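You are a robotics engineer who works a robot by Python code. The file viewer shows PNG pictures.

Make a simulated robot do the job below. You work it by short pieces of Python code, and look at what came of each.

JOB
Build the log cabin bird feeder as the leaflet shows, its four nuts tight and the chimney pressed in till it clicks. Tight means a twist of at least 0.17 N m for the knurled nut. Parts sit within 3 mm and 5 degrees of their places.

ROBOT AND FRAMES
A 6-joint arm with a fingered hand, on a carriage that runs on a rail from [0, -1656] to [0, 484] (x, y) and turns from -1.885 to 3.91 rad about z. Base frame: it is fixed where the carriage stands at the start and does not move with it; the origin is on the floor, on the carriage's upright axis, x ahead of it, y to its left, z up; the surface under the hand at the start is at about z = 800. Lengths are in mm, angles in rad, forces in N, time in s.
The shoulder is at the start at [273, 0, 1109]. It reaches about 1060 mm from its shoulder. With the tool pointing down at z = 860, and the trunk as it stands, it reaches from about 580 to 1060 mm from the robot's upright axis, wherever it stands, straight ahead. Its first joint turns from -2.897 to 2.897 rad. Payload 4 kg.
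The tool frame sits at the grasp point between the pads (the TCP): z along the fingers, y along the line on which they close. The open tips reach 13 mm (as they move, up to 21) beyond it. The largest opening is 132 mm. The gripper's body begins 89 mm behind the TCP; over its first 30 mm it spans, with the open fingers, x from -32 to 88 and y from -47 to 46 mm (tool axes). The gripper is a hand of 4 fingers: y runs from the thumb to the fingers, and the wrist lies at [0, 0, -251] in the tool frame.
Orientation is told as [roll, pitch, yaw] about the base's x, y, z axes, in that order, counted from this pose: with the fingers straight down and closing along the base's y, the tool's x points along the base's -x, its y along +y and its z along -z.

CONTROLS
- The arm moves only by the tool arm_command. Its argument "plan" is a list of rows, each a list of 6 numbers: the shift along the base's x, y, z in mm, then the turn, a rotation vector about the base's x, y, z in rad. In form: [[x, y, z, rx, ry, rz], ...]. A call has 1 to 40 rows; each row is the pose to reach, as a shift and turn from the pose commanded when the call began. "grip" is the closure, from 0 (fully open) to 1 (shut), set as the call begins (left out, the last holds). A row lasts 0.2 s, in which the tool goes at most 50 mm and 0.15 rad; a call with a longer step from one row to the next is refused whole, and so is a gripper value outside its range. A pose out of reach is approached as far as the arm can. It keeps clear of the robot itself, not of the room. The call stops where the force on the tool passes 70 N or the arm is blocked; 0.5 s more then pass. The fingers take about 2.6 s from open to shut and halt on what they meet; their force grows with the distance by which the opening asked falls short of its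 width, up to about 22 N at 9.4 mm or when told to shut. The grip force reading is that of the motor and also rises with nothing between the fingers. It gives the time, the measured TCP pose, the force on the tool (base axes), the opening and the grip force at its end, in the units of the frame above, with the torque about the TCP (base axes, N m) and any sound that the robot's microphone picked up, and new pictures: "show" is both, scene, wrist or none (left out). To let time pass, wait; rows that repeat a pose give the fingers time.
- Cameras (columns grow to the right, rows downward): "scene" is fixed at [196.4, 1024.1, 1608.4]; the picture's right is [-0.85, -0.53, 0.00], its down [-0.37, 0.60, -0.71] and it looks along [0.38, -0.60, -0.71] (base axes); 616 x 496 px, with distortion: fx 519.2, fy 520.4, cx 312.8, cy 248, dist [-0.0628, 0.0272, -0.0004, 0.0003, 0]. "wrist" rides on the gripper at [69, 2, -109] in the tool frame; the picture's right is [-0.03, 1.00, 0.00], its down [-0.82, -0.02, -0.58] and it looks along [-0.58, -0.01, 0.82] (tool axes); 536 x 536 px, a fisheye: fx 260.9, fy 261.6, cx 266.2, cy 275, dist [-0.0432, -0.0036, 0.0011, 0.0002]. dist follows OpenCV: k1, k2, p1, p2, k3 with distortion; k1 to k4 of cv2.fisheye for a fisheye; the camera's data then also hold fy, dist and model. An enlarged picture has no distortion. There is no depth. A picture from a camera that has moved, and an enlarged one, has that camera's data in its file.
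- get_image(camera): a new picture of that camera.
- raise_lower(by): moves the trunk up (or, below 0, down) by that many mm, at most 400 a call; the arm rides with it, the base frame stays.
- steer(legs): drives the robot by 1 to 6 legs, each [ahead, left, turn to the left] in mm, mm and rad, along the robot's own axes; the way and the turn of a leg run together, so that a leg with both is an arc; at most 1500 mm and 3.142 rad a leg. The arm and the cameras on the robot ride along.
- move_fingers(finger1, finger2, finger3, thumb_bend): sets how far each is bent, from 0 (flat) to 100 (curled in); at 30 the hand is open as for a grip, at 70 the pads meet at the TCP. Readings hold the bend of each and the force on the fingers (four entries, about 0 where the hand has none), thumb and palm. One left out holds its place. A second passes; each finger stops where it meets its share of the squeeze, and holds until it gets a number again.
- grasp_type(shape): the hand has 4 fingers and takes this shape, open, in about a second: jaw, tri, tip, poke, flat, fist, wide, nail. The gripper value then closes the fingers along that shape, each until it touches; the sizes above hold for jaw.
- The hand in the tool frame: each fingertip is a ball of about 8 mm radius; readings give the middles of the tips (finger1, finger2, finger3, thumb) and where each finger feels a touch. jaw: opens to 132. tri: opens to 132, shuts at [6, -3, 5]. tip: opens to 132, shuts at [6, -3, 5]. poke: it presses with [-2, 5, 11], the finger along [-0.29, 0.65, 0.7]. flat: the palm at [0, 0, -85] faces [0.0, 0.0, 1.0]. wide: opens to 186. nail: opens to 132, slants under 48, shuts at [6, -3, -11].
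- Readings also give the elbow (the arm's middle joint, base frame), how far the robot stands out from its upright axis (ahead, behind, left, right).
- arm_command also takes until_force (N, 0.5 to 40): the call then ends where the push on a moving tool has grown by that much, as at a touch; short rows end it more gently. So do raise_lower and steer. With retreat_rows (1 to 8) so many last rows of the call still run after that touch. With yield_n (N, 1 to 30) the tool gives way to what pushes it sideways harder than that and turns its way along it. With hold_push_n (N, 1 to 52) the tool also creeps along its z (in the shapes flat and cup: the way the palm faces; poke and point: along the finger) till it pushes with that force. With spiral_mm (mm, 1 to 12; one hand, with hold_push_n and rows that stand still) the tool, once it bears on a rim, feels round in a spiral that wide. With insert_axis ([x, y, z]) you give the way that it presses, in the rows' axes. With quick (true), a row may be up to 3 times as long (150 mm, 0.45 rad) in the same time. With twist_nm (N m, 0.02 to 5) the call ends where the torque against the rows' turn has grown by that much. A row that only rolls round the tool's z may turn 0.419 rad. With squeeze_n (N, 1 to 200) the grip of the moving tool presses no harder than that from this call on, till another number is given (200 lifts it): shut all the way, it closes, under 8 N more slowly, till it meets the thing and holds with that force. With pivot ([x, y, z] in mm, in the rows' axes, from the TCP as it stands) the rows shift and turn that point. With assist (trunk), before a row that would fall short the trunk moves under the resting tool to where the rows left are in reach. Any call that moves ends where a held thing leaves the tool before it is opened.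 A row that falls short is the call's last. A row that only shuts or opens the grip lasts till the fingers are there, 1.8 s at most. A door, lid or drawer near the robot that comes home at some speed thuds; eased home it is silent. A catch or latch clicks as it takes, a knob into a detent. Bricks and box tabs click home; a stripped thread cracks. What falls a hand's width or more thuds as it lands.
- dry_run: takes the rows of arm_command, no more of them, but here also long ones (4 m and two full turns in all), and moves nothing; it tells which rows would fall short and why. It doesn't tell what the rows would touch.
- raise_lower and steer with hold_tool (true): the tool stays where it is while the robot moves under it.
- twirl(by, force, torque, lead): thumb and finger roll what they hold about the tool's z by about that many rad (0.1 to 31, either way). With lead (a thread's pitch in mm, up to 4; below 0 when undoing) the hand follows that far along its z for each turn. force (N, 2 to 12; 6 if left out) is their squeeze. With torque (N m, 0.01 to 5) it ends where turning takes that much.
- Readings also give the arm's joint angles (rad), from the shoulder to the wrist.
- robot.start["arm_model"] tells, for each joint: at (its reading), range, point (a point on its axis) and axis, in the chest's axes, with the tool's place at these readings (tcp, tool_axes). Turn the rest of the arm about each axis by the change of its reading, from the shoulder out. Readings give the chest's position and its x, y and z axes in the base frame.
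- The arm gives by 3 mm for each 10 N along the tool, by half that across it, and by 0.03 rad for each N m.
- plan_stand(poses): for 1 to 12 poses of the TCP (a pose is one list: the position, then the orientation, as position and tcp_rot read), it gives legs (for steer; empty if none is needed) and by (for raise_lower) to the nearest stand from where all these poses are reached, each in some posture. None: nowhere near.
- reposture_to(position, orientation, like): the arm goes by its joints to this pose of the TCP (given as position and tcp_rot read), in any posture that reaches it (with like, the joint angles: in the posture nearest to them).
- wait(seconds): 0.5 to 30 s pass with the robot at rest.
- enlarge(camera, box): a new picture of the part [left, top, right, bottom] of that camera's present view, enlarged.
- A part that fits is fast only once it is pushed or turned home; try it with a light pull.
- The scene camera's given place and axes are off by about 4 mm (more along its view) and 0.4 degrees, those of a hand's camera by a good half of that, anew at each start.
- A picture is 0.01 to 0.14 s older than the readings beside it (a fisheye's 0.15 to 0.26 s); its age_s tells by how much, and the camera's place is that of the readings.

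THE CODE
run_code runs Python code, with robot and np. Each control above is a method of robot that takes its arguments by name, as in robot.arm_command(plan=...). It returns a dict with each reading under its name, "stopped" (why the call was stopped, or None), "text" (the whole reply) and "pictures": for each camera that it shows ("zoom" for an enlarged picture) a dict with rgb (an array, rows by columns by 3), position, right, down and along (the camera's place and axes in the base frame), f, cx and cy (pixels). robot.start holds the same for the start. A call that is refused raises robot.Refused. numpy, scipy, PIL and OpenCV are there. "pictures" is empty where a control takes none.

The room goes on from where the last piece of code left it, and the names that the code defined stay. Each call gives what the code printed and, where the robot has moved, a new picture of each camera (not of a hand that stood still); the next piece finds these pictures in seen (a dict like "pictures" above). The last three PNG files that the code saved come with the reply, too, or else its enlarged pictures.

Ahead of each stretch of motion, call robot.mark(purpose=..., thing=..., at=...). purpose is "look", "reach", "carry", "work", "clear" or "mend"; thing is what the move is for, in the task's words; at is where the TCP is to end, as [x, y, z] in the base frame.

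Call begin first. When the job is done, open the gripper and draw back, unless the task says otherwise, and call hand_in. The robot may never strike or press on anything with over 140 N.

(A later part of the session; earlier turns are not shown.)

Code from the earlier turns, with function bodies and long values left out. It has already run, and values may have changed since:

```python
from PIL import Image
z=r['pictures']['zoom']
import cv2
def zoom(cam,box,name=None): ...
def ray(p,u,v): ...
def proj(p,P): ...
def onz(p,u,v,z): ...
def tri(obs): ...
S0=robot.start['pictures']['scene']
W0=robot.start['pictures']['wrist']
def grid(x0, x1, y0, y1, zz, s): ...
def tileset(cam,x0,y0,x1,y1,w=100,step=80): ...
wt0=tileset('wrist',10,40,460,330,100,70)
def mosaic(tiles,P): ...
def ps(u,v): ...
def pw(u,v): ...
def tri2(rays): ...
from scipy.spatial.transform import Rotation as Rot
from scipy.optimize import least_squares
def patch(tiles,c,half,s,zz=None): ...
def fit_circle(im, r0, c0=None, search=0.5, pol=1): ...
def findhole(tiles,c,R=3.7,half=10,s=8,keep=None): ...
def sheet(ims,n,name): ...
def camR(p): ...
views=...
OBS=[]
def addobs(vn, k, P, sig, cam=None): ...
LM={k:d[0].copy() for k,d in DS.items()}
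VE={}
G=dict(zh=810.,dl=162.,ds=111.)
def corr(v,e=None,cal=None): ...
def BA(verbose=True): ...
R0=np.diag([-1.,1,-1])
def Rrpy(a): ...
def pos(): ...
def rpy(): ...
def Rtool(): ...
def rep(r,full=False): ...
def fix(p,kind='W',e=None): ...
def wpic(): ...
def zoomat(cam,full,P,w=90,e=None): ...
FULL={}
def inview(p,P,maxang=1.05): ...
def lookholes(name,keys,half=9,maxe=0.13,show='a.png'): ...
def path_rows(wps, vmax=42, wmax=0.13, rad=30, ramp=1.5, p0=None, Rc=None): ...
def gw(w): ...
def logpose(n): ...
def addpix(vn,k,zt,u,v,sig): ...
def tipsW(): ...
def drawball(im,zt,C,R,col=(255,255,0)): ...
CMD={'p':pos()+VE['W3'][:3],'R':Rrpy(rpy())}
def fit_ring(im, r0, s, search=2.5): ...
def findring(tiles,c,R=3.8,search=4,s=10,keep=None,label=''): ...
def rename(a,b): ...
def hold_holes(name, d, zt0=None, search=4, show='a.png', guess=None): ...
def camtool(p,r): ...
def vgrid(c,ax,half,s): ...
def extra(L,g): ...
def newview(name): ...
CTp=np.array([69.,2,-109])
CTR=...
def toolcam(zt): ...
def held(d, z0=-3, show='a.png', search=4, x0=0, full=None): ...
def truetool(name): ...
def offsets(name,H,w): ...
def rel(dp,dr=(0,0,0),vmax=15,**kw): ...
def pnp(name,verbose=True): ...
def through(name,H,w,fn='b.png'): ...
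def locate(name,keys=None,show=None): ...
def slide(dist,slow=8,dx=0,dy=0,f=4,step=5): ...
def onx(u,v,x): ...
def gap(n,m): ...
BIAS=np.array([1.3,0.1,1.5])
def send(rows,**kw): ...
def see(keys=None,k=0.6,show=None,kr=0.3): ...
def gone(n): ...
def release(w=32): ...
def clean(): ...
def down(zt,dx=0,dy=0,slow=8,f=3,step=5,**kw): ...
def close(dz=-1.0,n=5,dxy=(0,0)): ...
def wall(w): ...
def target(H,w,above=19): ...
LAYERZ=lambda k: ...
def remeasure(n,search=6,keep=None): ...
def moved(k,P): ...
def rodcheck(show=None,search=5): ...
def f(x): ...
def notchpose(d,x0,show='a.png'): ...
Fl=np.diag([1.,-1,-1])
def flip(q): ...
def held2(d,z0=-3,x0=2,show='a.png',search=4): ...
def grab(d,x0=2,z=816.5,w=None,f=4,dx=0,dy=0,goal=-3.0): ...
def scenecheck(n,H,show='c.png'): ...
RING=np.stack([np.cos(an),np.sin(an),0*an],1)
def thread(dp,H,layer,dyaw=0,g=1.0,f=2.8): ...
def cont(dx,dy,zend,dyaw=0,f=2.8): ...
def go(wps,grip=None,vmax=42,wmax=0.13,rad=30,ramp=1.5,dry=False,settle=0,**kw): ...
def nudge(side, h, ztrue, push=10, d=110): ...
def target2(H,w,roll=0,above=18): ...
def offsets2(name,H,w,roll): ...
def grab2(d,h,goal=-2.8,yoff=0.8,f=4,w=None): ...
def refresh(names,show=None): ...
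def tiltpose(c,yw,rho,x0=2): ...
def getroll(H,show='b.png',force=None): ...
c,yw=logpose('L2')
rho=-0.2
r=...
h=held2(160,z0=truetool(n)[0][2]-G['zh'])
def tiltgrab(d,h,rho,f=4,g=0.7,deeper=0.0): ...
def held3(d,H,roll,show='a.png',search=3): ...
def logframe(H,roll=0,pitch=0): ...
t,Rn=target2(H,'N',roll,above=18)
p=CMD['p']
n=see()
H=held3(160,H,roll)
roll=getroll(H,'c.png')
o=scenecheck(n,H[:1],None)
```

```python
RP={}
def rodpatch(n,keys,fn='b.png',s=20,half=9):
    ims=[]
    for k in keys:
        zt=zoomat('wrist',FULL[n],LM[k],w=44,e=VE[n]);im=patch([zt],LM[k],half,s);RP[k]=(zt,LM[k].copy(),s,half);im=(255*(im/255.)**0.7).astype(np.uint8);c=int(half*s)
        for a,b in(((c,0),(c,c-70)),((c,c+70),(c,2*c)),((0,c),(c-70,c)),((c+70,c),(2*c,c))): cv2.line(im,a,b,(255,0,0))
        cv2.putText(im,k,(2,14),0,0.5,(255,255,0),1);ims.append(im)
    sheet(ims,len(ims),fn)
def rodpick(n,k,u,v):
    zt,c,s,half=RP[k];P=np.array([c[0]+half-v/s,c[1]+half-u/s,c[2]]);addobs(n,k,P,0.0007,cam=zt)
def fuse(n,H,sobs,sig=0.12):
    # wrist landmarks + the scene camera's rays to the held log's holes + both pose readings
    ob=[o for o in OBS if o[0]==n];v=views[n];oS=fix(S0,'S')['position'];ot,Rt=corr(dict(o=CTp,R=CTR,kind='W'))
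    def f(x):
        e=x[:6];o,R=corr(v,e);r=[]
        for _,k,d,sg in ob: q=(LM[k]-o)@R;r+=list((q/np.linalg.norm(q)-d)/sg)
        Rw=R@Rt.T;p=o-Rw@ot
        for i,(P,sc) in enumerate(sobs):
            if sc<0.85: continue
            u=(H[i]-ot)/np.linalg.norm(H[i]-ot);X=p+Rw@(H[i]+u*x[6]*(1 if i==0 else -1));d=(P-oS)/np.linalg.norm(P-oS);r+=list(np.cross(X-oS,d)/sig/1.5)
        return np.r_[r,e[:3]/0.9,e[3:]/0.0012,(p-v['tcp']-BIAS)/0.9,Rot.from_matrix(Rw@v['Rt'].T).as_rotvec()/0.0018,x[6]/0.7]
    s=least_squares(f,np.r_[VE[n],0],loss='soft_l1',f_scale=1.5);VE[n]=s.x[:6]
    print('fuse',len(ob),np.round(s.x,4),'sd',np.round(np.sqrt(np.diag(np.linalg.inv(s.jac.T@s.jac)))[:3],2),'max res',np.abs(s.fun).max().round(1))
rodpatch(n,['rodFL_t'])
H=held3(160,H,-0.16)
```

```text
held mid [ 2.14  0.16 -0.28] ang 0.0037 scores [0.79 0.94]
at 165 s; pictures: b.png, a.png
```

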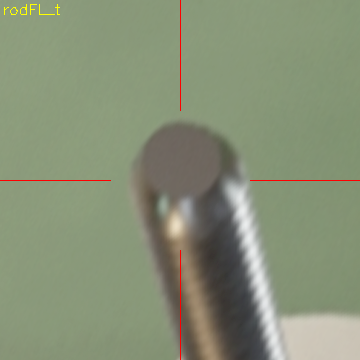

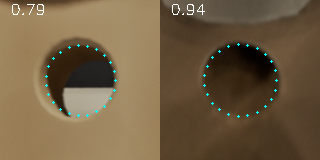

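```python
rodpick(n,'rodFL_t',180,160)
H[0][1]-=0.45;roll=-0.19;H[0][2]+=0.08
fuse(n,H,o);dp,dyaw,dn=offsets2(n,H,'N',roll);print(dp)
rel([0.8*dp[0],0.8*dp[1],-2],[0,0,0.7*dyaw],vmax=3,settle=3)
n=see(k=0.3);o=scenecheck(n,H[:1],None);fuse(n,H,o);rodpatch(n,['rodFL_t'],'c.png');dp,dyaw,dn=offsets2(n,H,'N',roll);zt=through(n,H,'N')
```

```text
fuse 4 [-1.4328 -0.2395  0.4754 -0.0007  0.0006  0.0021 -0.1043] sd [0.19 0.14 0.2 ] max res 2.0
true tcp [481.87 288.3  932.3 ] hole axis [-0.005 -0.    -1.   ] | rod-hole near [  2.38   0.08 -11.5 ] far [  2.93   0.25 -11.49] dyaw 0.0035
[  2.65791809   0.1665623  -11.49460695]
t 166.4 p [485.0, 287.8, 929.9] rot [-0.196, 0.001, -1.497] F [-0.2, 0.4, -1.2] M [-0.03, 0.0, -0.02] w 20.0 gf 21.8   []
pnp 3 [-1.1715 -0.0941  0.8933 -0.0009  0.0006 -0.0004] sd [0.61 0.66 0.7 ] rms 0.44
W33 true [484.5  288.84 930.9 ] true-cmd [-0.91  0.35  0.34] [ 0.0001 -0.0016 -0.0017]
scene check [-0.42 -0.25] score 1.05 -> dz 0.06 rest [-0.44 -0.19]
fuse 3 [-1.3482 -0.5751  0.9421 -0.0004  0.0011  0.0002  0.2542] sd [0.31 0.48 0.47] max res 2.2
true tcp [484.32 288.4  930.92] hole axis [-0.004  0.    -1.   ] | rod-hole near [ -0.05  -0.02 -10.14] far [  0.46   0.16 -10.09] dyaw 0.0033
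at 166 s; pictures: scene, wrist, c.png, b.png
```

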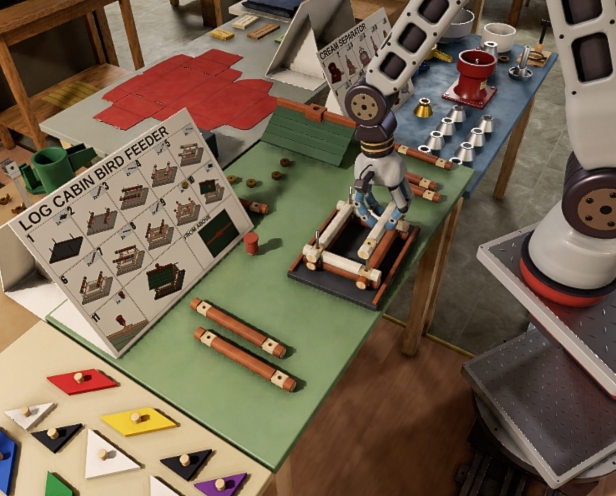

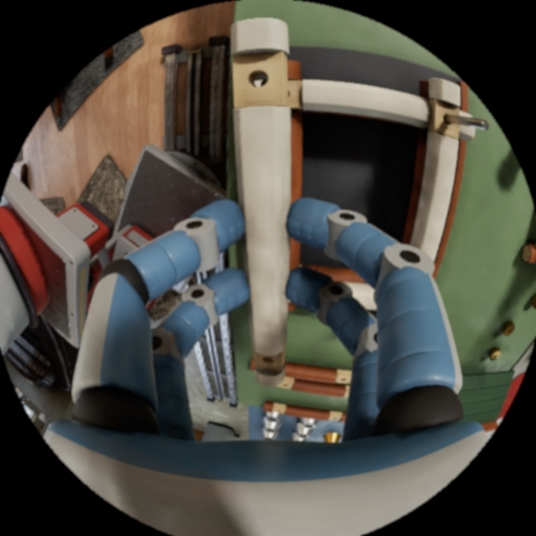

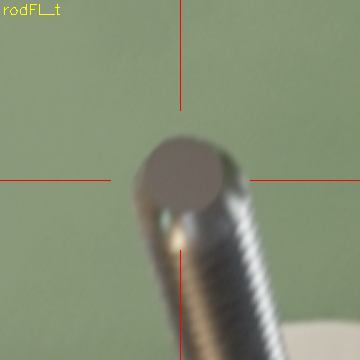

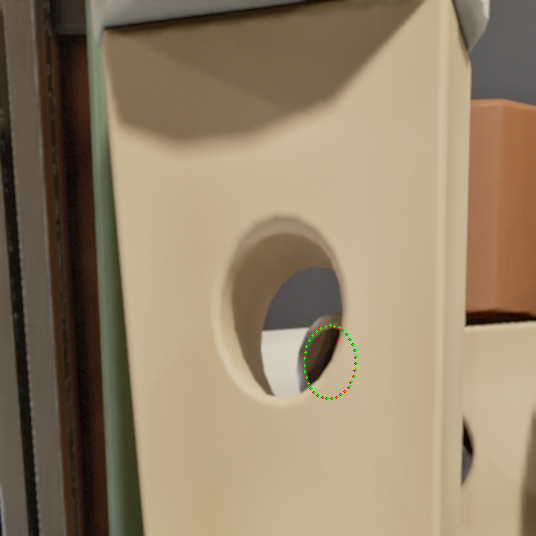

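```python
left=thread([0.15,0.0],H,3,0.002,f=2.8)
z1=zoomat('scene',S0,pos()+[0,0,20],w=130);Image.fromarray(z1['rgb']).save('b.png')
```

```text
t 169.0 p [486.9, 288.4, 908.1] rot [-0.196, 0.001, -1.497] F [-0.7, -0.5, -0.9] M [0.02, 0.02, 0.0] w 20.1 gf 22.3 STOP stopped in row 10: the force on the tool changed by as much as was asked; the commanded pose now lies on the row's line, as far along as the tool got []
left to go 40.6 [17.8, 18.2, 18.6, 0.1, 17.7, 0.0]
at 169 s; pictures: scene, wrist, b.png
```

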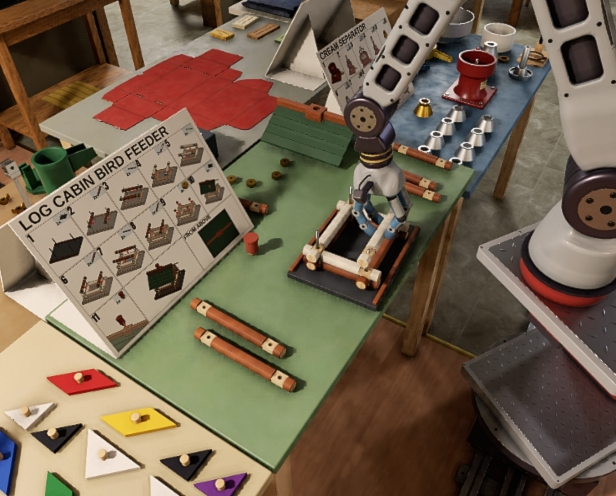

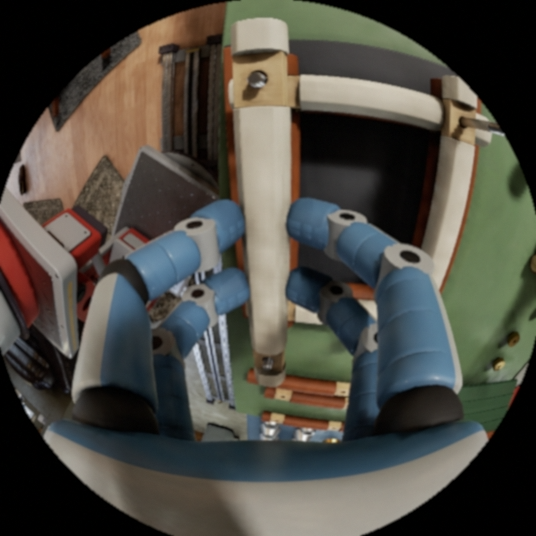

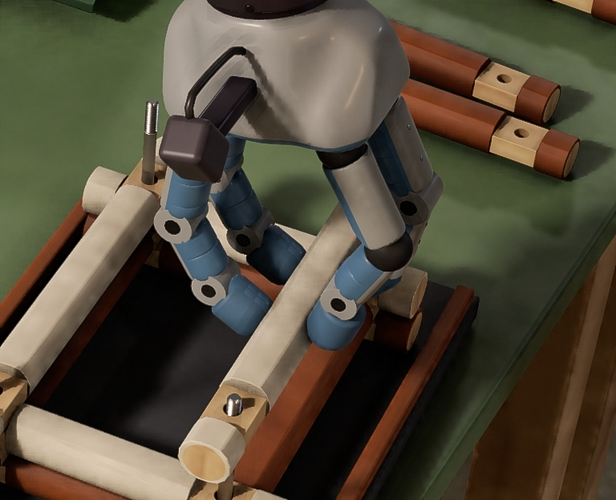

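```python
def inholes(n,H,w,roll,fn='a.png'):
    # both holes with the rods in them; green = where the rod tip would be if centred
    p,Rw=truetool(n);ims=[];ka,kb=wall(w)[2:]
    for h,k in zip(H,(ka,kb)):
        A=p+Rw@h;zt=zoomat('wrist',FULL[n],A,w=50 if k==ka else 40,e=VE[n]);im=(255*(zt['rgb']/255.)**0.6).astype(np.uint8)
        for u,v in proj(zt,LM[k]+1.9*RING): cv2.circle(im,(int(u),int(v)),1,(255,0,0),-1)
        for u,v in proj(zt,np.r_[A[:2],LM[k][2]]+1.9*RING): cv2.circle(im,(int(u),int(v)),1,(0,255,0),-1)
        for u,v in proj(zt,A+3.8*RING): cv2.circle(im,(int(u),int(v)),1,(0,255,255),-1)
        ims.append(im)
    sheet(ims,2,fn)
n=see(k=0.3);fuse(n,H,[]);dp,dyaw,dn=offsets2(n,H,'N',roll);inholes(n,H,'N',roll)
```

```text
pnp 4 [ 0.2971  0.3198  0.5187  0.0001 -0.0004  0.0004] sd [0.48 0.57 0.55] rms 0.34
W34 true [484.5  288.89 908.38] true-cmd [-0.79  0.29 -1.18] [-0.0004 -0.0002 -0.0026]
fuse 4 [0.5639 0.2721 0.7877 0.0006 0.0003 0.0001 0.    ] sd [0.4  0.5  0.46] max res 3.9
true tcp [484.67 288.9  908.62] hole axis [-0.005 -0.    -1.   ] | rod-hole near [-0.43 -0.52 12.18] far [ 0.15 -0.34 12.18] dyaw 0.0037
at 169 s; pictures: a.png
```

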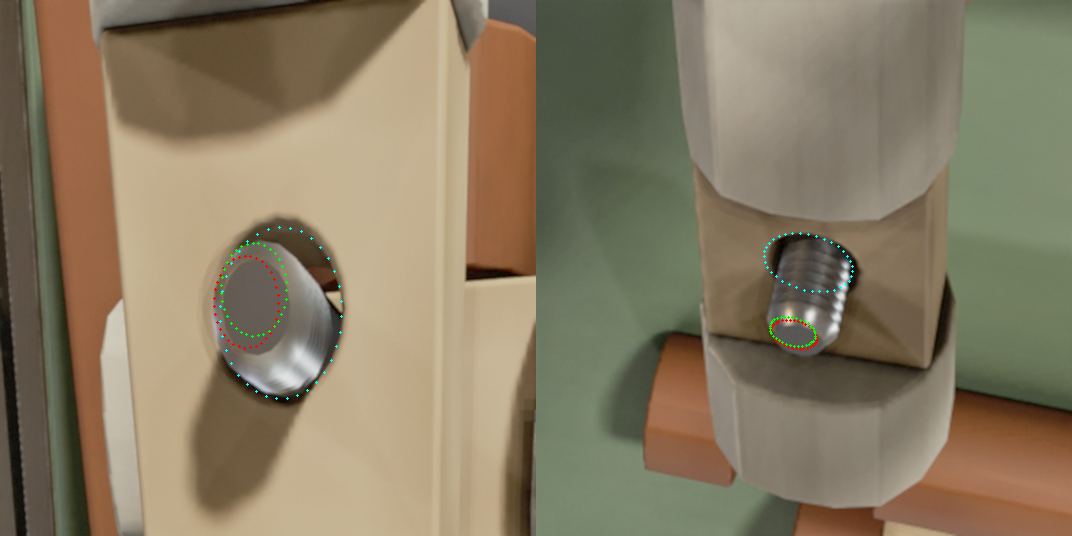

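```python
left=cont(0.15,-0.55,869.2-0.3,0.002)
z1=zoomat('scene',S0,pos()+[0,0,20],w=130);Image.fromarray(z1['rgb']).save('b.png')
```

```text
t 172.8 p [486.8, 288.5, 866.2] rot [-0.196, 0.001, -1.497] F [0.0, 0.3, 0.7] M [-0.01, -0.02, -0.02] w 20.1 gf 22.3 STOP stopped in row 16: the force on the tool changed by as much as was asked; the commanded pose now lies on the row's line, as far along as the tool got []
left to go -1.2 [17.9, 18.4, 18.7, 0.1, 17.8, 0.1]
at 173 s; pictures: scene, wrist, b.png
```

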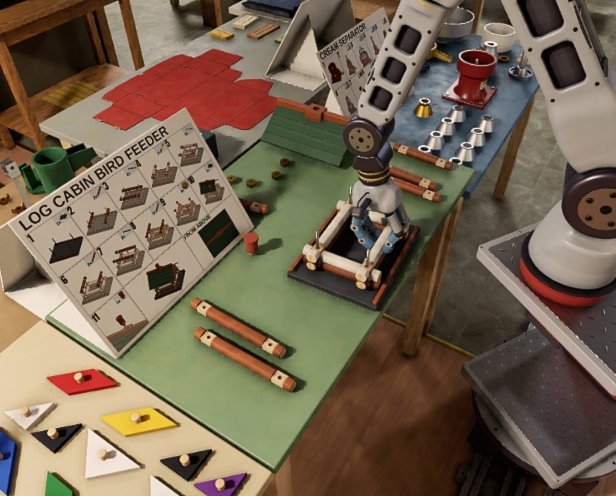

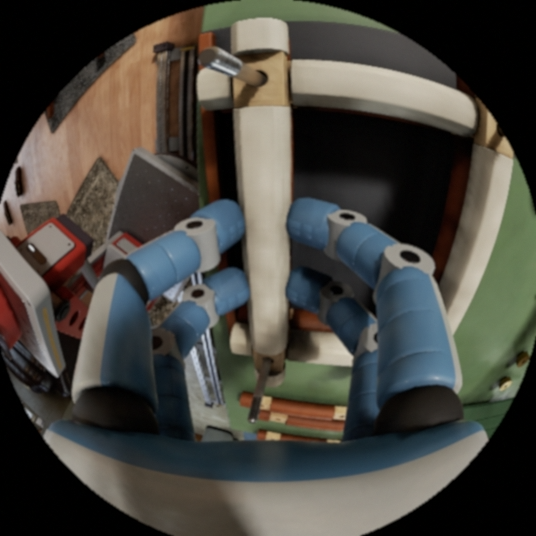

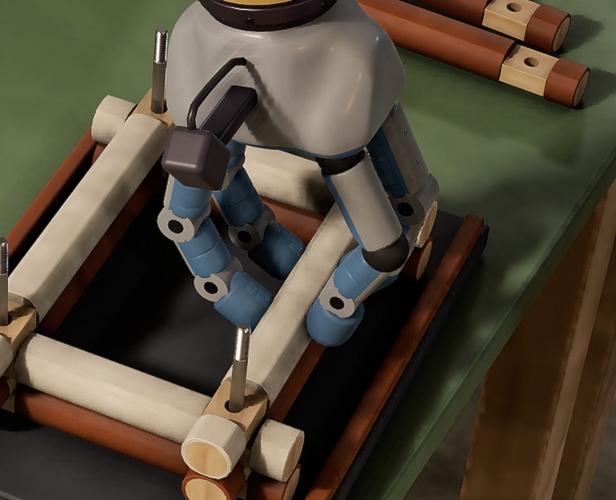

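```python
robot.mark(purpose='clear',thing='long white log',at=[486,288,960])
release(26)
c,yw=logpose('S4');p=CMD['p'];rho=0.21
t,Rn=tiltpose(c,yw,rho,x0=6);print(t)
robot.mark(purpose='reach',thing='short brown log',at=t.tolist())
r=go([([p[0],p[1],962],None),([p[0]+35,p[1]-150,962],Rrpy([0,0,-0.7])),(t+[0,0,80],Rn),(t+[0,0,22],None)],rad=[25,55,32],settle=3);print(r['fingertips'])
def guess(n,nm):
    p,Rw=truetool(n);return [Rw.T@(LM[nm+e]-p) for e in 'nf']
n=see();h=held3(110,guess(n,'S4'),rho);rodcheck();
```

```text
t 174.2 p [486.6, 288.5, 866.1] rot [-0.196, 0.001, -1.497] F [-0.3, 0.1, 0.6] M [-0.01, 0.05, -0.02] w 24.6 gf 0.0   []
[568.37976294 -11.65176963 819.4968146 ]
t 178.0 p [567.0, -11.6, 840.2] rot [0.211, 0.002, -0.047] F [-0.6, -0.6, 0.7] M [-0.02, -0.02, 0.02] w 26.6 gf 0.1   []
[[18.0, 20.5, 5.0], [-18.0, 20.9, 5.1], [-17.4, -20.8, 5.1], [18.6, -20.2, 5.3]]
pnp 5 [ 0.7421 -0.5185 -0.5385  0.0014 -0.0017 -0.0003] sd [0.19 0.22 0.12] rms 0.4
W35 true [569.46 -11.81 841.17] true-cmd [ 1.08 -0.16 -0.33] [0.0024 0.0001 0.0018]
held mid [ 7.12 -1.95 21.5 ] ang -0.0013 scores [1.28 1.04]
rods {'NL': ([-0.1, 0.2], 0.95), 'FL': ([-0.1, 0.1], 0.99), 'NR': ([-0.8, 2.3], 0.86), 'FR': ([-0.1, 0.1], 0.99)}
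at 178 s; pictures: scene, wrist, a.png
```

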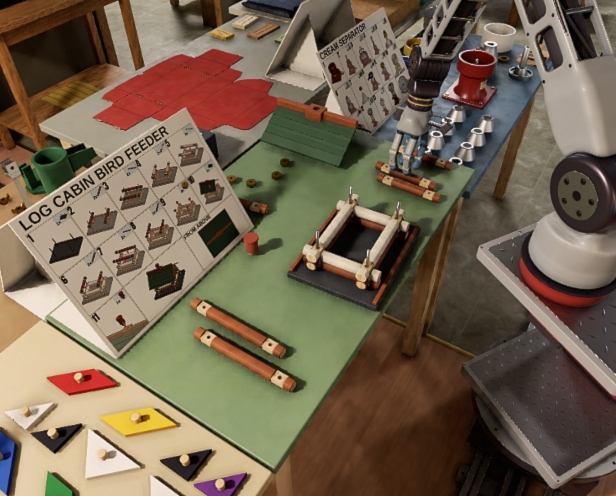

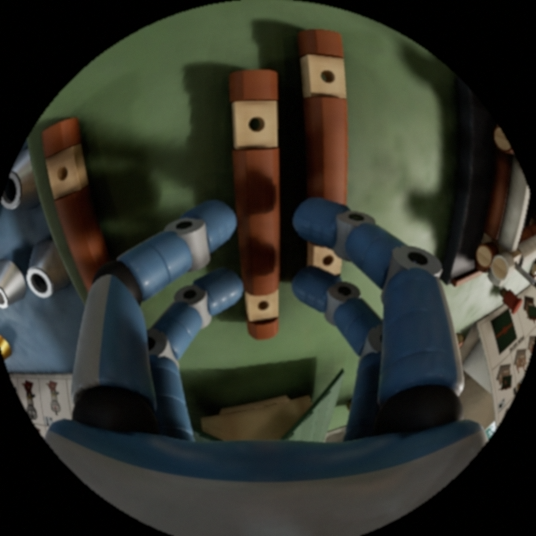

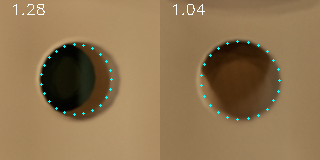

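```python
def tiltgrab(d,h,rho,f=4,g=0.7,deeper=0.4):
    Rw=CMD['R']@R0;m=(h[0]+h[1])/2;cw=Rw@m;yw=Rot.from_matrix(CMD['R']).as_euler('xyz')[2]
    t,_=tiltpose(np.r_[cw[:2],0],yw,rho,x0=0);dz=t[2]-G['zh']+cw[2];ey=Rrpy([0,0,yw])[:,1];lat=g*ey*(ey[:2]@t[:2]);dist=-dz+deeper
    print('lat',np.round(lat,2),'dist',round(dist,1))
    n1=int(np.ceil((dist-5)/5));ds=list(np.linspace(0,dist-5,n1+1)[1:])+[dist-2.5,dist-0.8,dist,dist,dist]
    p0=CMD['p'].copy();r=send([[lat[0],lat[1],-a,0,0,0] for a in ds],until_force=f);print(r['fingertips'],r.get('touch'))
    sh=Rw.T@(CMD['p']-p0);h=held3(d,[a-sh for a in h],rho,search=4);m2=(h[0]+h[1])/2
    assert abs(m2[0]-m[0])<4 and abs(m2[1]-0.8)<4 and -5.5<m2[2]<1.5,'log not where expected'
    close(0)
    return held3(d,h,rho,search=4)
H=tiltgrab(110,h,rho);roll=getroll(H)
```

```text
lat [-0.   -0.02 -0.  ] dist 21.9
t 180.0 p [568.8, -11.8, 817.8] rot [0.211, 0.002, -0.047] F [-0.5, 0.8, -0.2] M [0.0, 0.0, 0.0] w 26.6 gf 0.0   []
[[18.0, 20.5, 5.0], [-18.0, 20.9, 5.1], [-17.4, -20.8, 5.1], [18.6, -20.2, 5.3]] None
held mid [7.15 2.52 0.51] ang 0.0013 scores [1.24 1.08]
t 181.8 p [568.8, -11.8, 817.8] rot [0.211, 0.002, -0.047] F [0.5, 0.5, -0.8] M [0.0, -0.01, 0.03] w 19.3 gf 22.0   []
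[[18.0, 16.3, 3.5], [-18.1, 16.1, 4.5], [-18.7, -16.0, 3.2], [17.2, -15.5, 3.9]] [17.9, 18.9, 17.8, 0.0, 19.1, 0.0] [[18.4, 11.0, 5.5], [-17.9, 10.8, 4.8], [-18.3, -11.3, 5.2], [18.1, -11.3, 4.9]]
held mid [ 7.    2.72 -0.04] ang 0.0072 scores [1.24 1.09]
roll 0.23
at 182 s; pictures: scene, wrist, a.png, b.png
```

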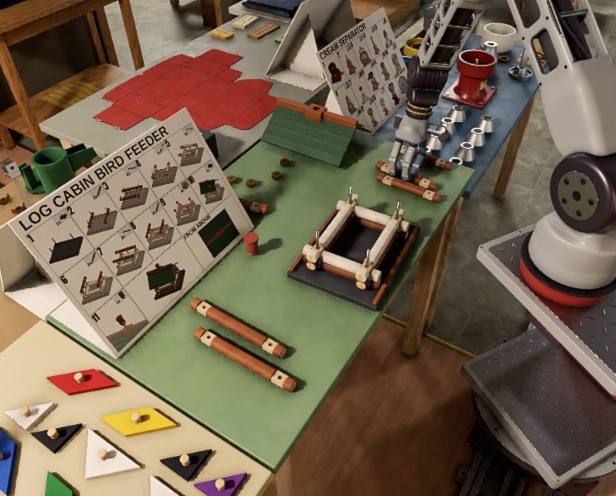

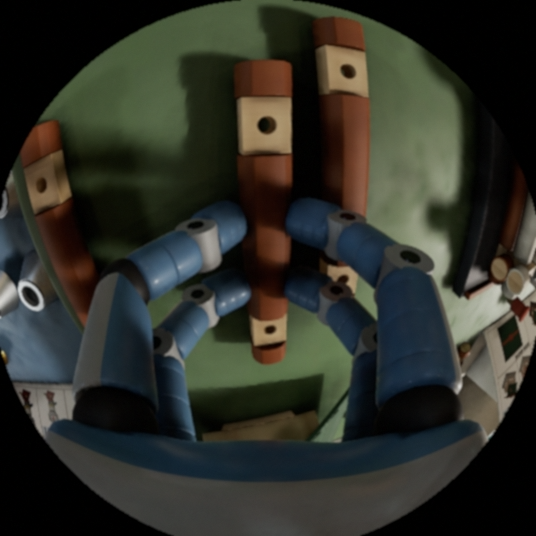

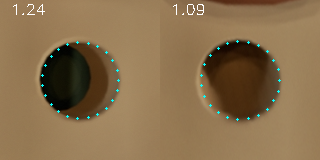

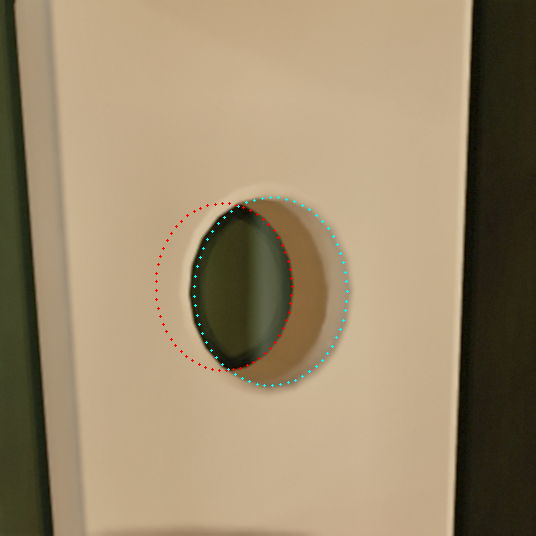

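```python
roll=0.22;gone('S4')
t,Rn=target2(H,'R',roll,above=18);p=CMD['p']
robot.mark(purpose='carry',thing='short brown log',at=[t[0],t[1],LAYERZ(4)])
go([([p[0],p[1],900],None),([p[0]-5,p[1]+75,972],None),([t[0],t[1],970],Rn),(t,None)],rad=[35,40,24],vmax=38,settle=3)
refresh(['S3','S6'])
def hover(d,H,w,roll,rods=None,nscene=2):
    n=see(k=0.5);H2=held3(d,H,roll);o=scenecheck(n,H2[:nscene],None);fuse(n,H2,o);dp,dyaw,dn=offsets2(n,H2,w,roll);zt=through(n,H2,w)
    if rods: rodpatch(n,rods,'c.png')
    return n,H2,dp,dyaw,o
n,H2,dp,dyaw,o=hover(110,H,'R',roll,['rodNL_t'])
```

```text
t 184.7 p [552.0, 213.5, 933.4] rot [0.218, 0.004, 0.079] F [0.9, 0.6, -0.7] M [-0.03, 0.0, 0.07] w 19.3 gf 21.9   []
S3 [[-0.04, 0.0], [-0.7, -4.4]] unseen [np.float64(1.05), np.float64(0.46)]
S6 [[-0.13, 0.0], [0.04, -0.29]] ok [np.float64(0.89), np.float64(0.89)]
pnp 6 [ 1.1386  0.588  -1.7996  0.0012 -0.0005 -0.0002] sd [0.23 0.28 0.24] rms 0.11
W36 true [552.95 213.29 933.5 ] true-cmd [0.53 0.3  0.61] [-0.001   0.0024 -0.0038]
held mid [7.19 2.37 0.09] ang 0.0111 scores [1.15 1.26]
scene check [0.04 0.46] score 1.02 -> dz -0.33 rest [0.18 0.07]
scene check [0.   0.08] score 1.09 -> dz -0.05 rest [0.03 0.02]
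fuse 6 [ 1.2358  0.8277 -1.7177  0.0008 -0.0002 -0.0005  0.1712] sd [0.14 0.2  0.16] max res 1.9
true tcp [553.02 213.48 933.56] hole axis [-0.003 -0.001 -1.   ] | rod-hole near [ -0.4   -0.62 -13.12] far [ -0.5    0.26 -12.82] dyaw 0.0081
at 185 s; pictures: scene, wrist, a.png, b.png, c.png
```

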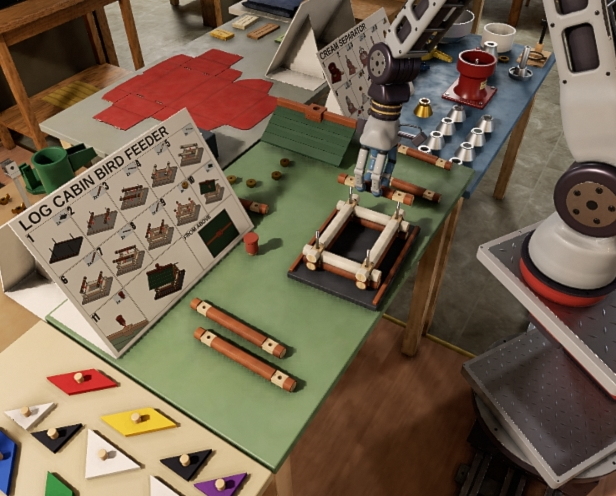

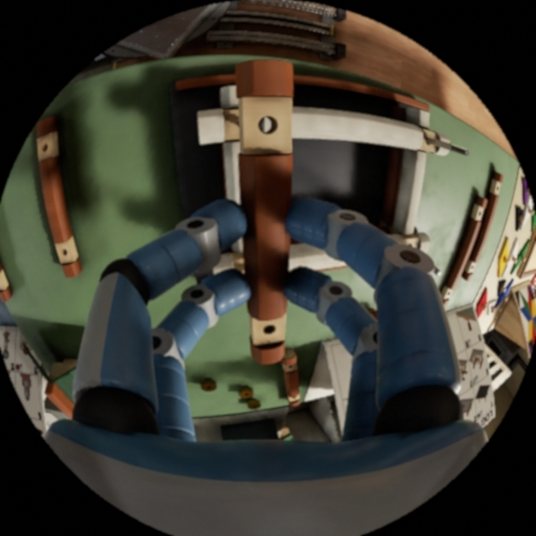

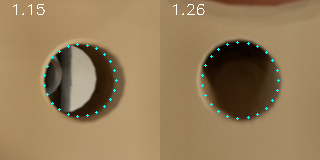

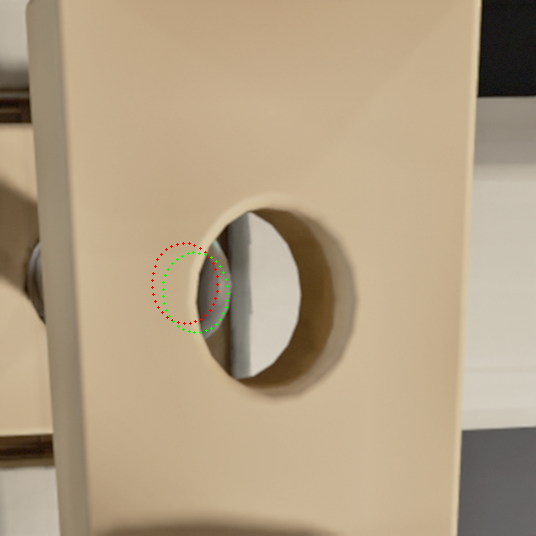

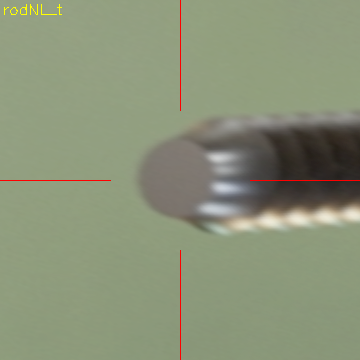

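```python
H=H2;left=thread([-0.3,-0.15],H,4,0.007,f=3.2)
z1=zoomat('scene',S0,pos()+[0,0,20],w=130);Image.fromarray(z1['rgb']).save('b.png')
```

```text
t 189.2 p [551.2, 214.6, 877.7] rot [0.218, 0.002, 0.088] F [-0.3, -0.4, 1.1] M [-0.03, -0.03, 0.05] w 19.3 gf 22.0 STOP stopped in row 19: the force on the tool changed by as much as was asked; the commanded pose now lies on the row's line, as far along as the tool got []
left to go -1.1 [19.0, 18.8, 18.5, 0.1, 19.1, 0.1]
at 189 s; pictures: scene, wrist, b.png
```

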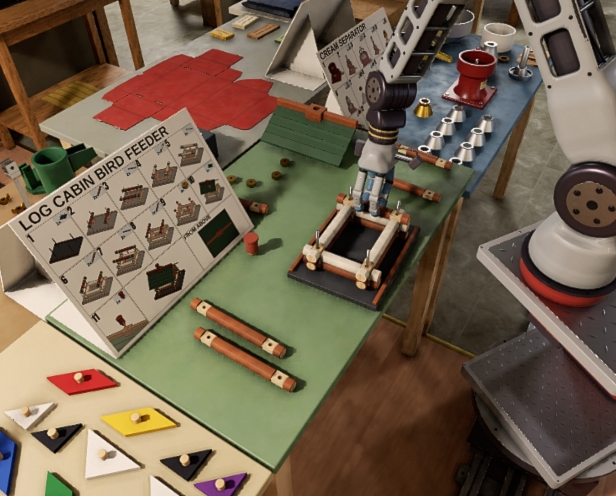

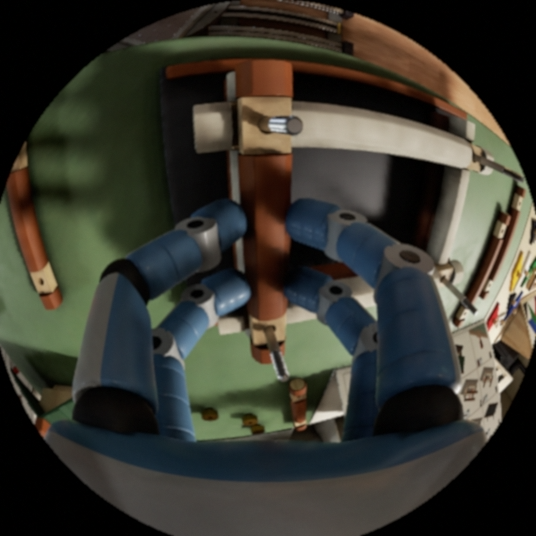

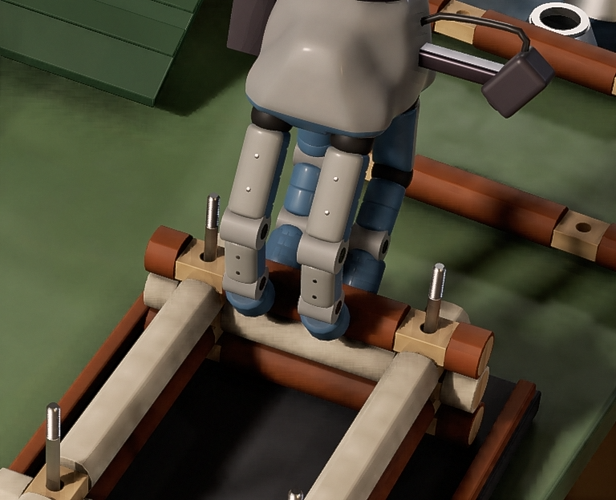

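```python
zf=fix(z,'S');ZT=801.5
Br=onz(zf,482,236,ZT);Bl=onz(zf,231,476,ZT);print('bottom',Br,Bl)
W0f=fix(W0,'W',VE['W0'])
ims=[]
d=ray(zf,356,18);Tp=zf['position']+d*(Br[1]-zf['position'][1])/d[1];print('top right if edge square',Tp)
n=see(k=0.3);zt=zoomat('wrist',FULL[n],np.array([880,340,880]),w=130,e=VE[n]);im=zt['rgb'].copy()
for P in(Br,Tp,(Br+Tp)/2,Br*0.75+Tp*0.25,Br+[2*(Tp[0]-Br[0]),0,0]):
    u,v=proj(zt,P);cv2.circle(im,(int(u),int(v)),3,(255,0,0),1)
Image.fromarray(im).save('a.png')
im=mosaic([fix(t,'W',VE['W0']) for t in wt0],grid(700,1050,100,450,815,2.5))
for P in(Br,Tp,(Br+Tp)/2):
    o_=W0f['position'];Q=o_+(P-o_)*(815-o_[2])/(P[2]-o_[2]);cv2.circle(im,(int((450-Q[1])*2.5),int((1050-Q[0])*2.5)),4,(255,0,0),1)
Image.fromarray(im).save('b.png')
```

```text
bottom [782.7525685  339.29750875 801.5       ] [782.8890774  759.73359229 801.5       ]
top right if edge square [ 933.85039282  339.29750875 1063.75224418]
pnp 1 [ 0.5603  0.9844 -0.4371  0.0007 -0.0001  0.0006] sd [0.52 0.71 0.69] rms 0.05
W37 true [553.11 213.91 879.44] true-cmd [0.73 0.92 0.24] [-0.0008  0.0036 -0.0002]
at 189 s; pictures: a.png, b.png
```

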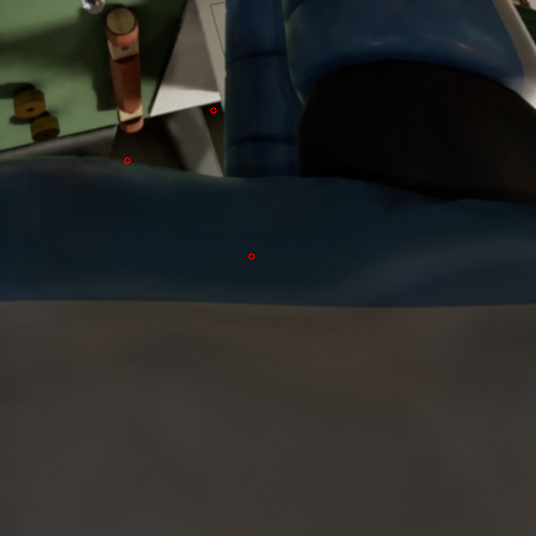

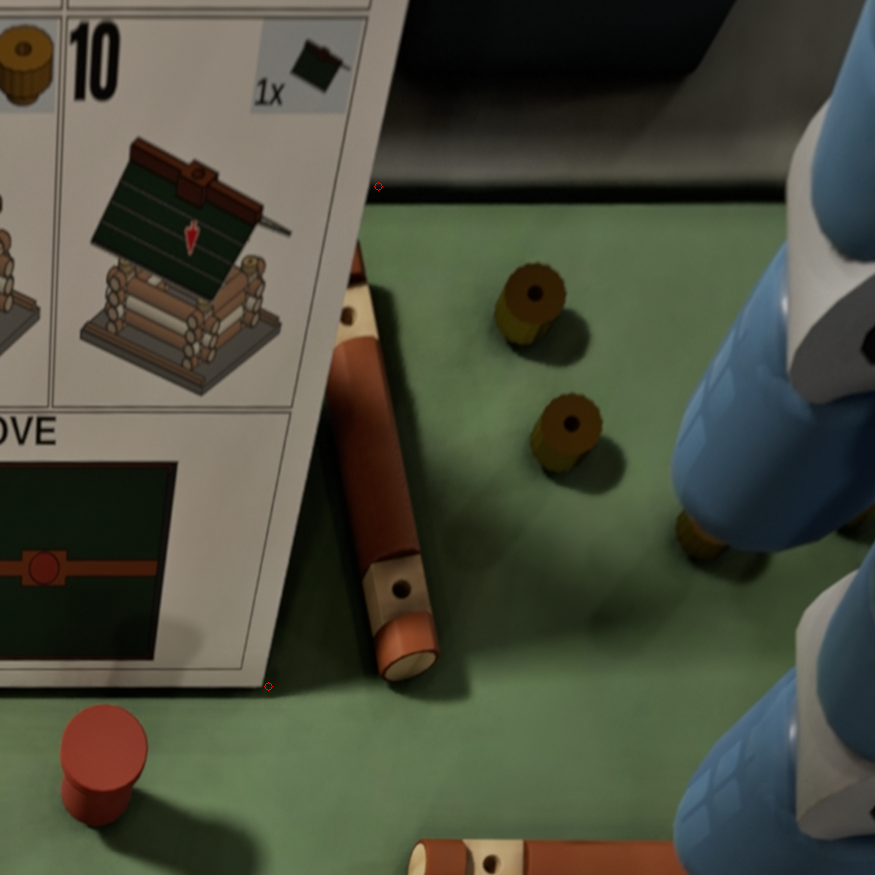

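```python
robot.mark(purpose='clear',thing='short brown log',at=[552,214,930])
release(27)
c,yw=logpose('S8');p=CMD['p'];rho=0.2
t8,Rn=tiltpose(c,yw,rho,x0=17);print(t8);ey8=Rrpy([0,0,yw])[:,1]
robot.mark(purpose='reach',thing='short brown log',at=t8.tolist())
wp=[([p[0],p[1],958],None),([760,235,945],Rn),(t8-ey8*45+[0,0,70],None),(t8-ey8*15+[0,0,20],None)]
go(wp,rad=[25,50,30],dry=True)
r=go(wp,rad=[25,50,30],settle=3,vmax=36);print(r['fingertips'])
n=see();h=held3(110,guess(n,'S8'),rho,search=4);rodcheck()
z1=zoomat('scene',S0,pos()+[0,0,60],w=110);Image.fromarray(z1['rgb']).save('b.png')
```

```text
t 190.8 p [551.1, 214.7, 877.5] rot [0.218, 0.002, 0.086] F [0.2, 0.5, -0.5] M [0.0, 0.0, 0.0] w 26.3 gf 0.1   []
[882.70532694 302.61587784 819.31411871]
13 every row is in reach
fingertips at the last pose, as now bent (base frame): [[863.0, 306.0, 838.0], [898.0, 313.0, 838.0], [906.0, 272.0, 829.0], [870.0, 265.0, 829.0]]
t 194.6 p [884.1, 288.1, 838.1] rot [0.2, -0.004, 0.195] F [0.7, -0.6, -0.3] M [-0.01, -0.01, 0.01] w 27.6 gf 0.1   []
[[17.3, 21.3, 5.7], [-17.8, 21.0, 4.7], [-18.3, -21.0, 4.8], [18.1, -21.0, 5.4]]
pnp 2 [-1.2289  0.0548 -0.8063 -0.0001  0.0008 -0.0004] sd [0.24 0.2  0.24] rms 0.16
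W38 true [885.5  287.86 838.67] true-cmd [-0.12 -0.04 -0.64] [ 0.0015 -0.0039 -0.004 ]
held mid [17.1  13.38 22.17] ang -0.0027 scores [1.25 1.12]
rods {'NL': ([0.0, 0.1], 0.95), 'FL': ([-0.1, 0.1], 0.99), 'NR': ([0.0, 0.0], 0.96), 'FR': ([-0.2, 0.2], 0.99)}
at 195 s; pictures: scene, wrist, a.png, b.png
```

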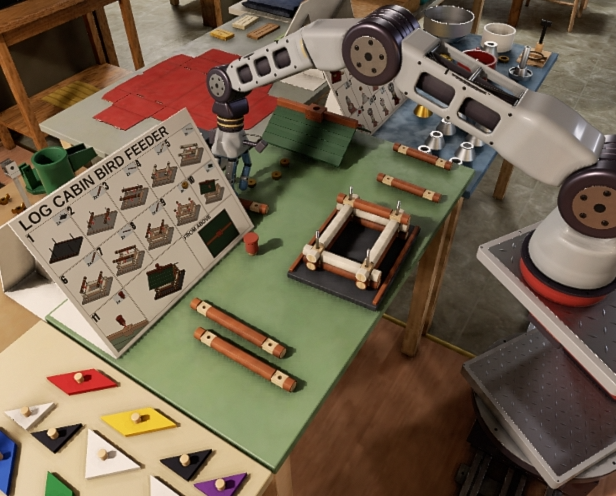

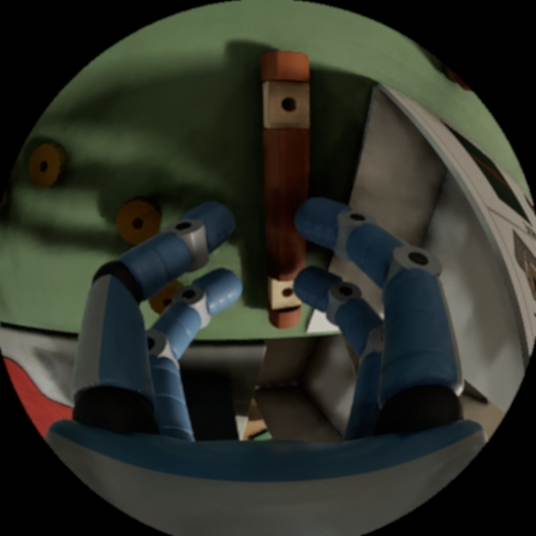

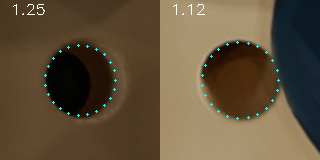

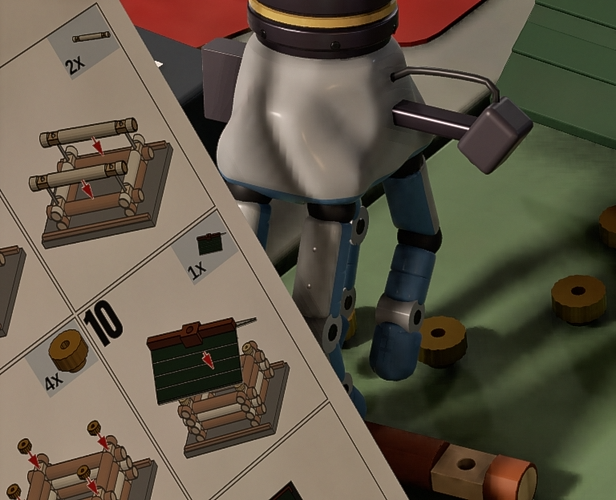

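```python
NUTZ38=[zoomat('wrist',FULL[n],np.array(P,float),w=90,e=VE[n]) for P in ([930,238,815],[882,220,815],[838,165,815])]
Rw=CMD['R']@R0;m=(h[0]+h[1])/2;cw=Rw@m
t,_=tiltpose(np.r_[cw[:2],0],yw,rho,x0=0);dz=t[2]-G['zh']+cw[2]-0.5;lat=ey8[:2]@t[:2];print(lat,dz)
prof=[(0.27,0.18),(0.53,0.36),(0.77,0.56),(0.92,0.76),(0.985,0.91),(1,0.98),(1,1),(1,1),(1,1)]
p0=CMD['p'].copy();r=send([np.r_[ey8*lat*a+[0,0,dz*b],0,0,0] for a,b in prof],until_force=3);print(r['fingertips'],r.get('touch'))
sh=Rw.T@(CMD['p']-p0);h=held3(110,[a-sh for a in h],rho,search=4)
```

```text
14.96833678403978 -19.868875663380127
t 196.5 p [881.9, 301.7, 818.0] rot [0.2, -0.004, 0.195] F [-0.7, -0.8, 0.7] M [-0.02, 0.05, 0.01] w 27.5 gf 0.0   []
[[17.3, 21.3, 5.7], [-17.8, 21.0, 4.7], [-18.3, -21.0, 4.8], [18.1, -21.0, 5.4]] [None, None, None, [23.5, -24.7, 13.2]]
held mid [17.46  1.76  0.8 ] ang -0.0026 scores [1.33 1.22]
at 197 s; pictures: scene, wrist, a.png
```

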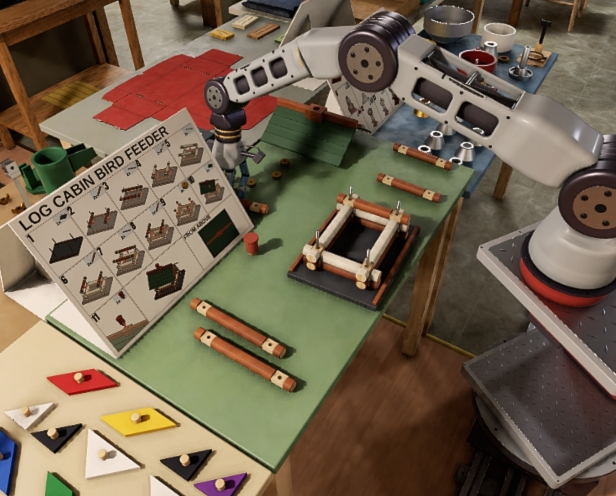

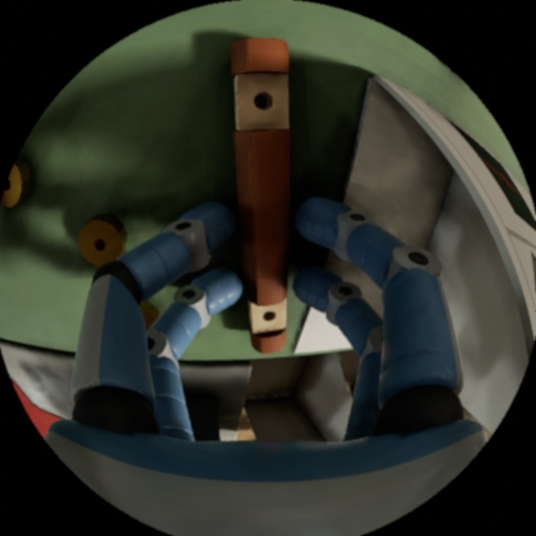

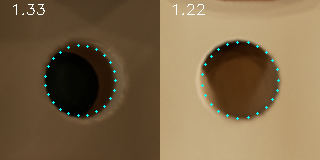

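```python
close(-0.5);H=held3(110,h,rho,search=4);roll=getroll(H)
```

```text
t 198.3 p [881.8, 301.9, 817.5] rot [0.2, -0.004, 0.195] F [-0.4, 0.2, 0.0] M [-0.05, 0.01, -0.01] w 19.7 gf 22.5   []
[[18.0, 16.6, 4.7], [-18.0, 16.1, 3.9], [-18.4, -14.5, 4.3], [18.5, -15.7, 4.8]] [18.8, 17.9, 17.4, 0.0, 19.2, 0.1] [[18.1, 11.7, 5.2], [-18.1, 11.3, 5.4], [-17.9, -10.4, 5.1], [17.7, -11.1, 5.0]]
held mid [17.4   2.14 -0.85] ang -0.0156 scores [1.31 1.2 ]
roll 0.16
at 198 s; pictures: scene, wrist, a.png, b.png
```

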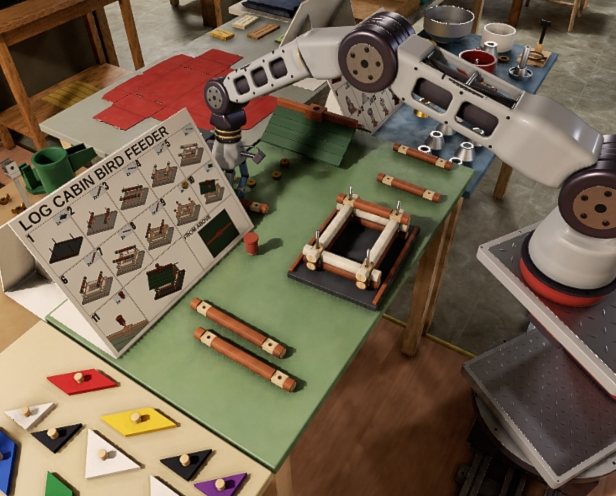

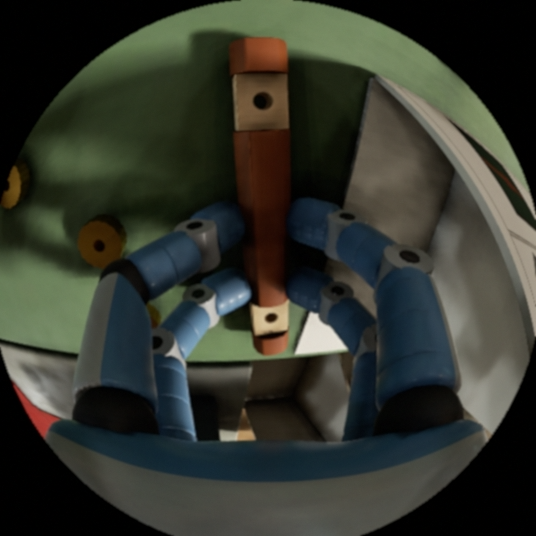

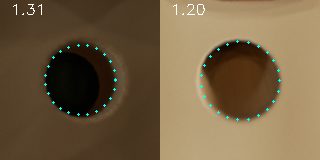

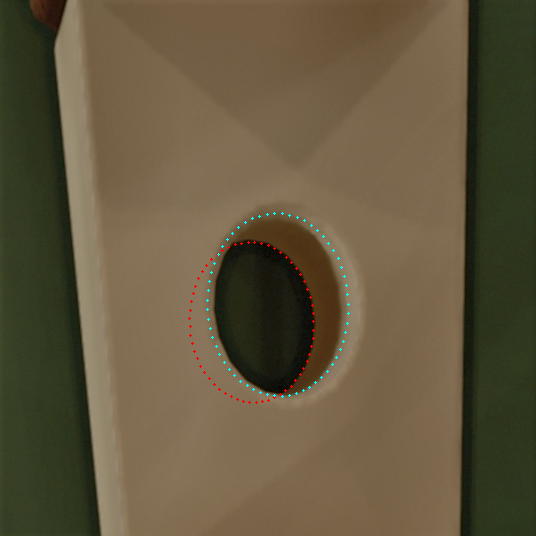

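```python
roll=0.19;H[0][1]+=0.33;H[0][2]+=0.06;gone('S8')
t,Rn=target2(H,'L',roll,above=18);p=CMD['p']
robot.mark(purpose='carry',thing='short brown log',at=[t[0],t[1],LAYERZ(4)])
wp=[(p-ey8*8+[0,0,14],None),(p-ey8*42+[0,0,65],None),([750,262,965],None),([t[0],t[1],968],Rn),(t,None)]
rows=np.vstack([np.r_[-ey8*1.5+[0,0,3],0,0,0],path_rows(wp,36,0.13,[8,30,50,24],2.5,CMD['p'],CMD['R'])]);rows=np.vstack([rows]+[rows[-1:]]*3)
send(rows)
n,H2,dp,dyaw,o=hover(110,H,'L',roll,['rodNR_t','rodFR_t'])
```

```text
t 202.4 p [549.8, 373.0, 933.2] rot [0.186, 0.001, 0.067] F [0.2, 0.0, -0.4] M [0.02, 0.0, 0.01] w 19.2 gf 22.6   []
pnp 1 [-0.563   0.467   0.3377  0.0006  0.0003  0.0006] sd [0.49 0.72 0.66] rms 0.11
W39 true [550.32 373.23 933.64] true-cmd [-0.29 -0.23  1.31] [-0.005  -0.0003  0.0026]
held mid [17.12  2.4  -0.64] ang -0.0096 scores [1.09 1.33]
scene check [0.   1.37] score 1.05 -> dz -1.2 rest [0.5  0.22]
scene check [-2.05  2.  ] score 0.26 -> dz -2.5 rest [-0.6  -0.37]
fuse 1 [-0.1675  0.9235  0.012   0.0005  0.0007  0.0012  0.4943] sd [0.24 0.4  0.39] max res 1.6
true tcp [550.67 373.71 933.29] hole axis [ 0.    -0.005 -1.   ] | rod-hole near [ -0.32  -0.31 -13.3 ] far [ -0.31  -0.32 -13.28] dyaw -0.0001
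at 202 s; pictures: scene, wrist, a.png, b.png, c.png
```

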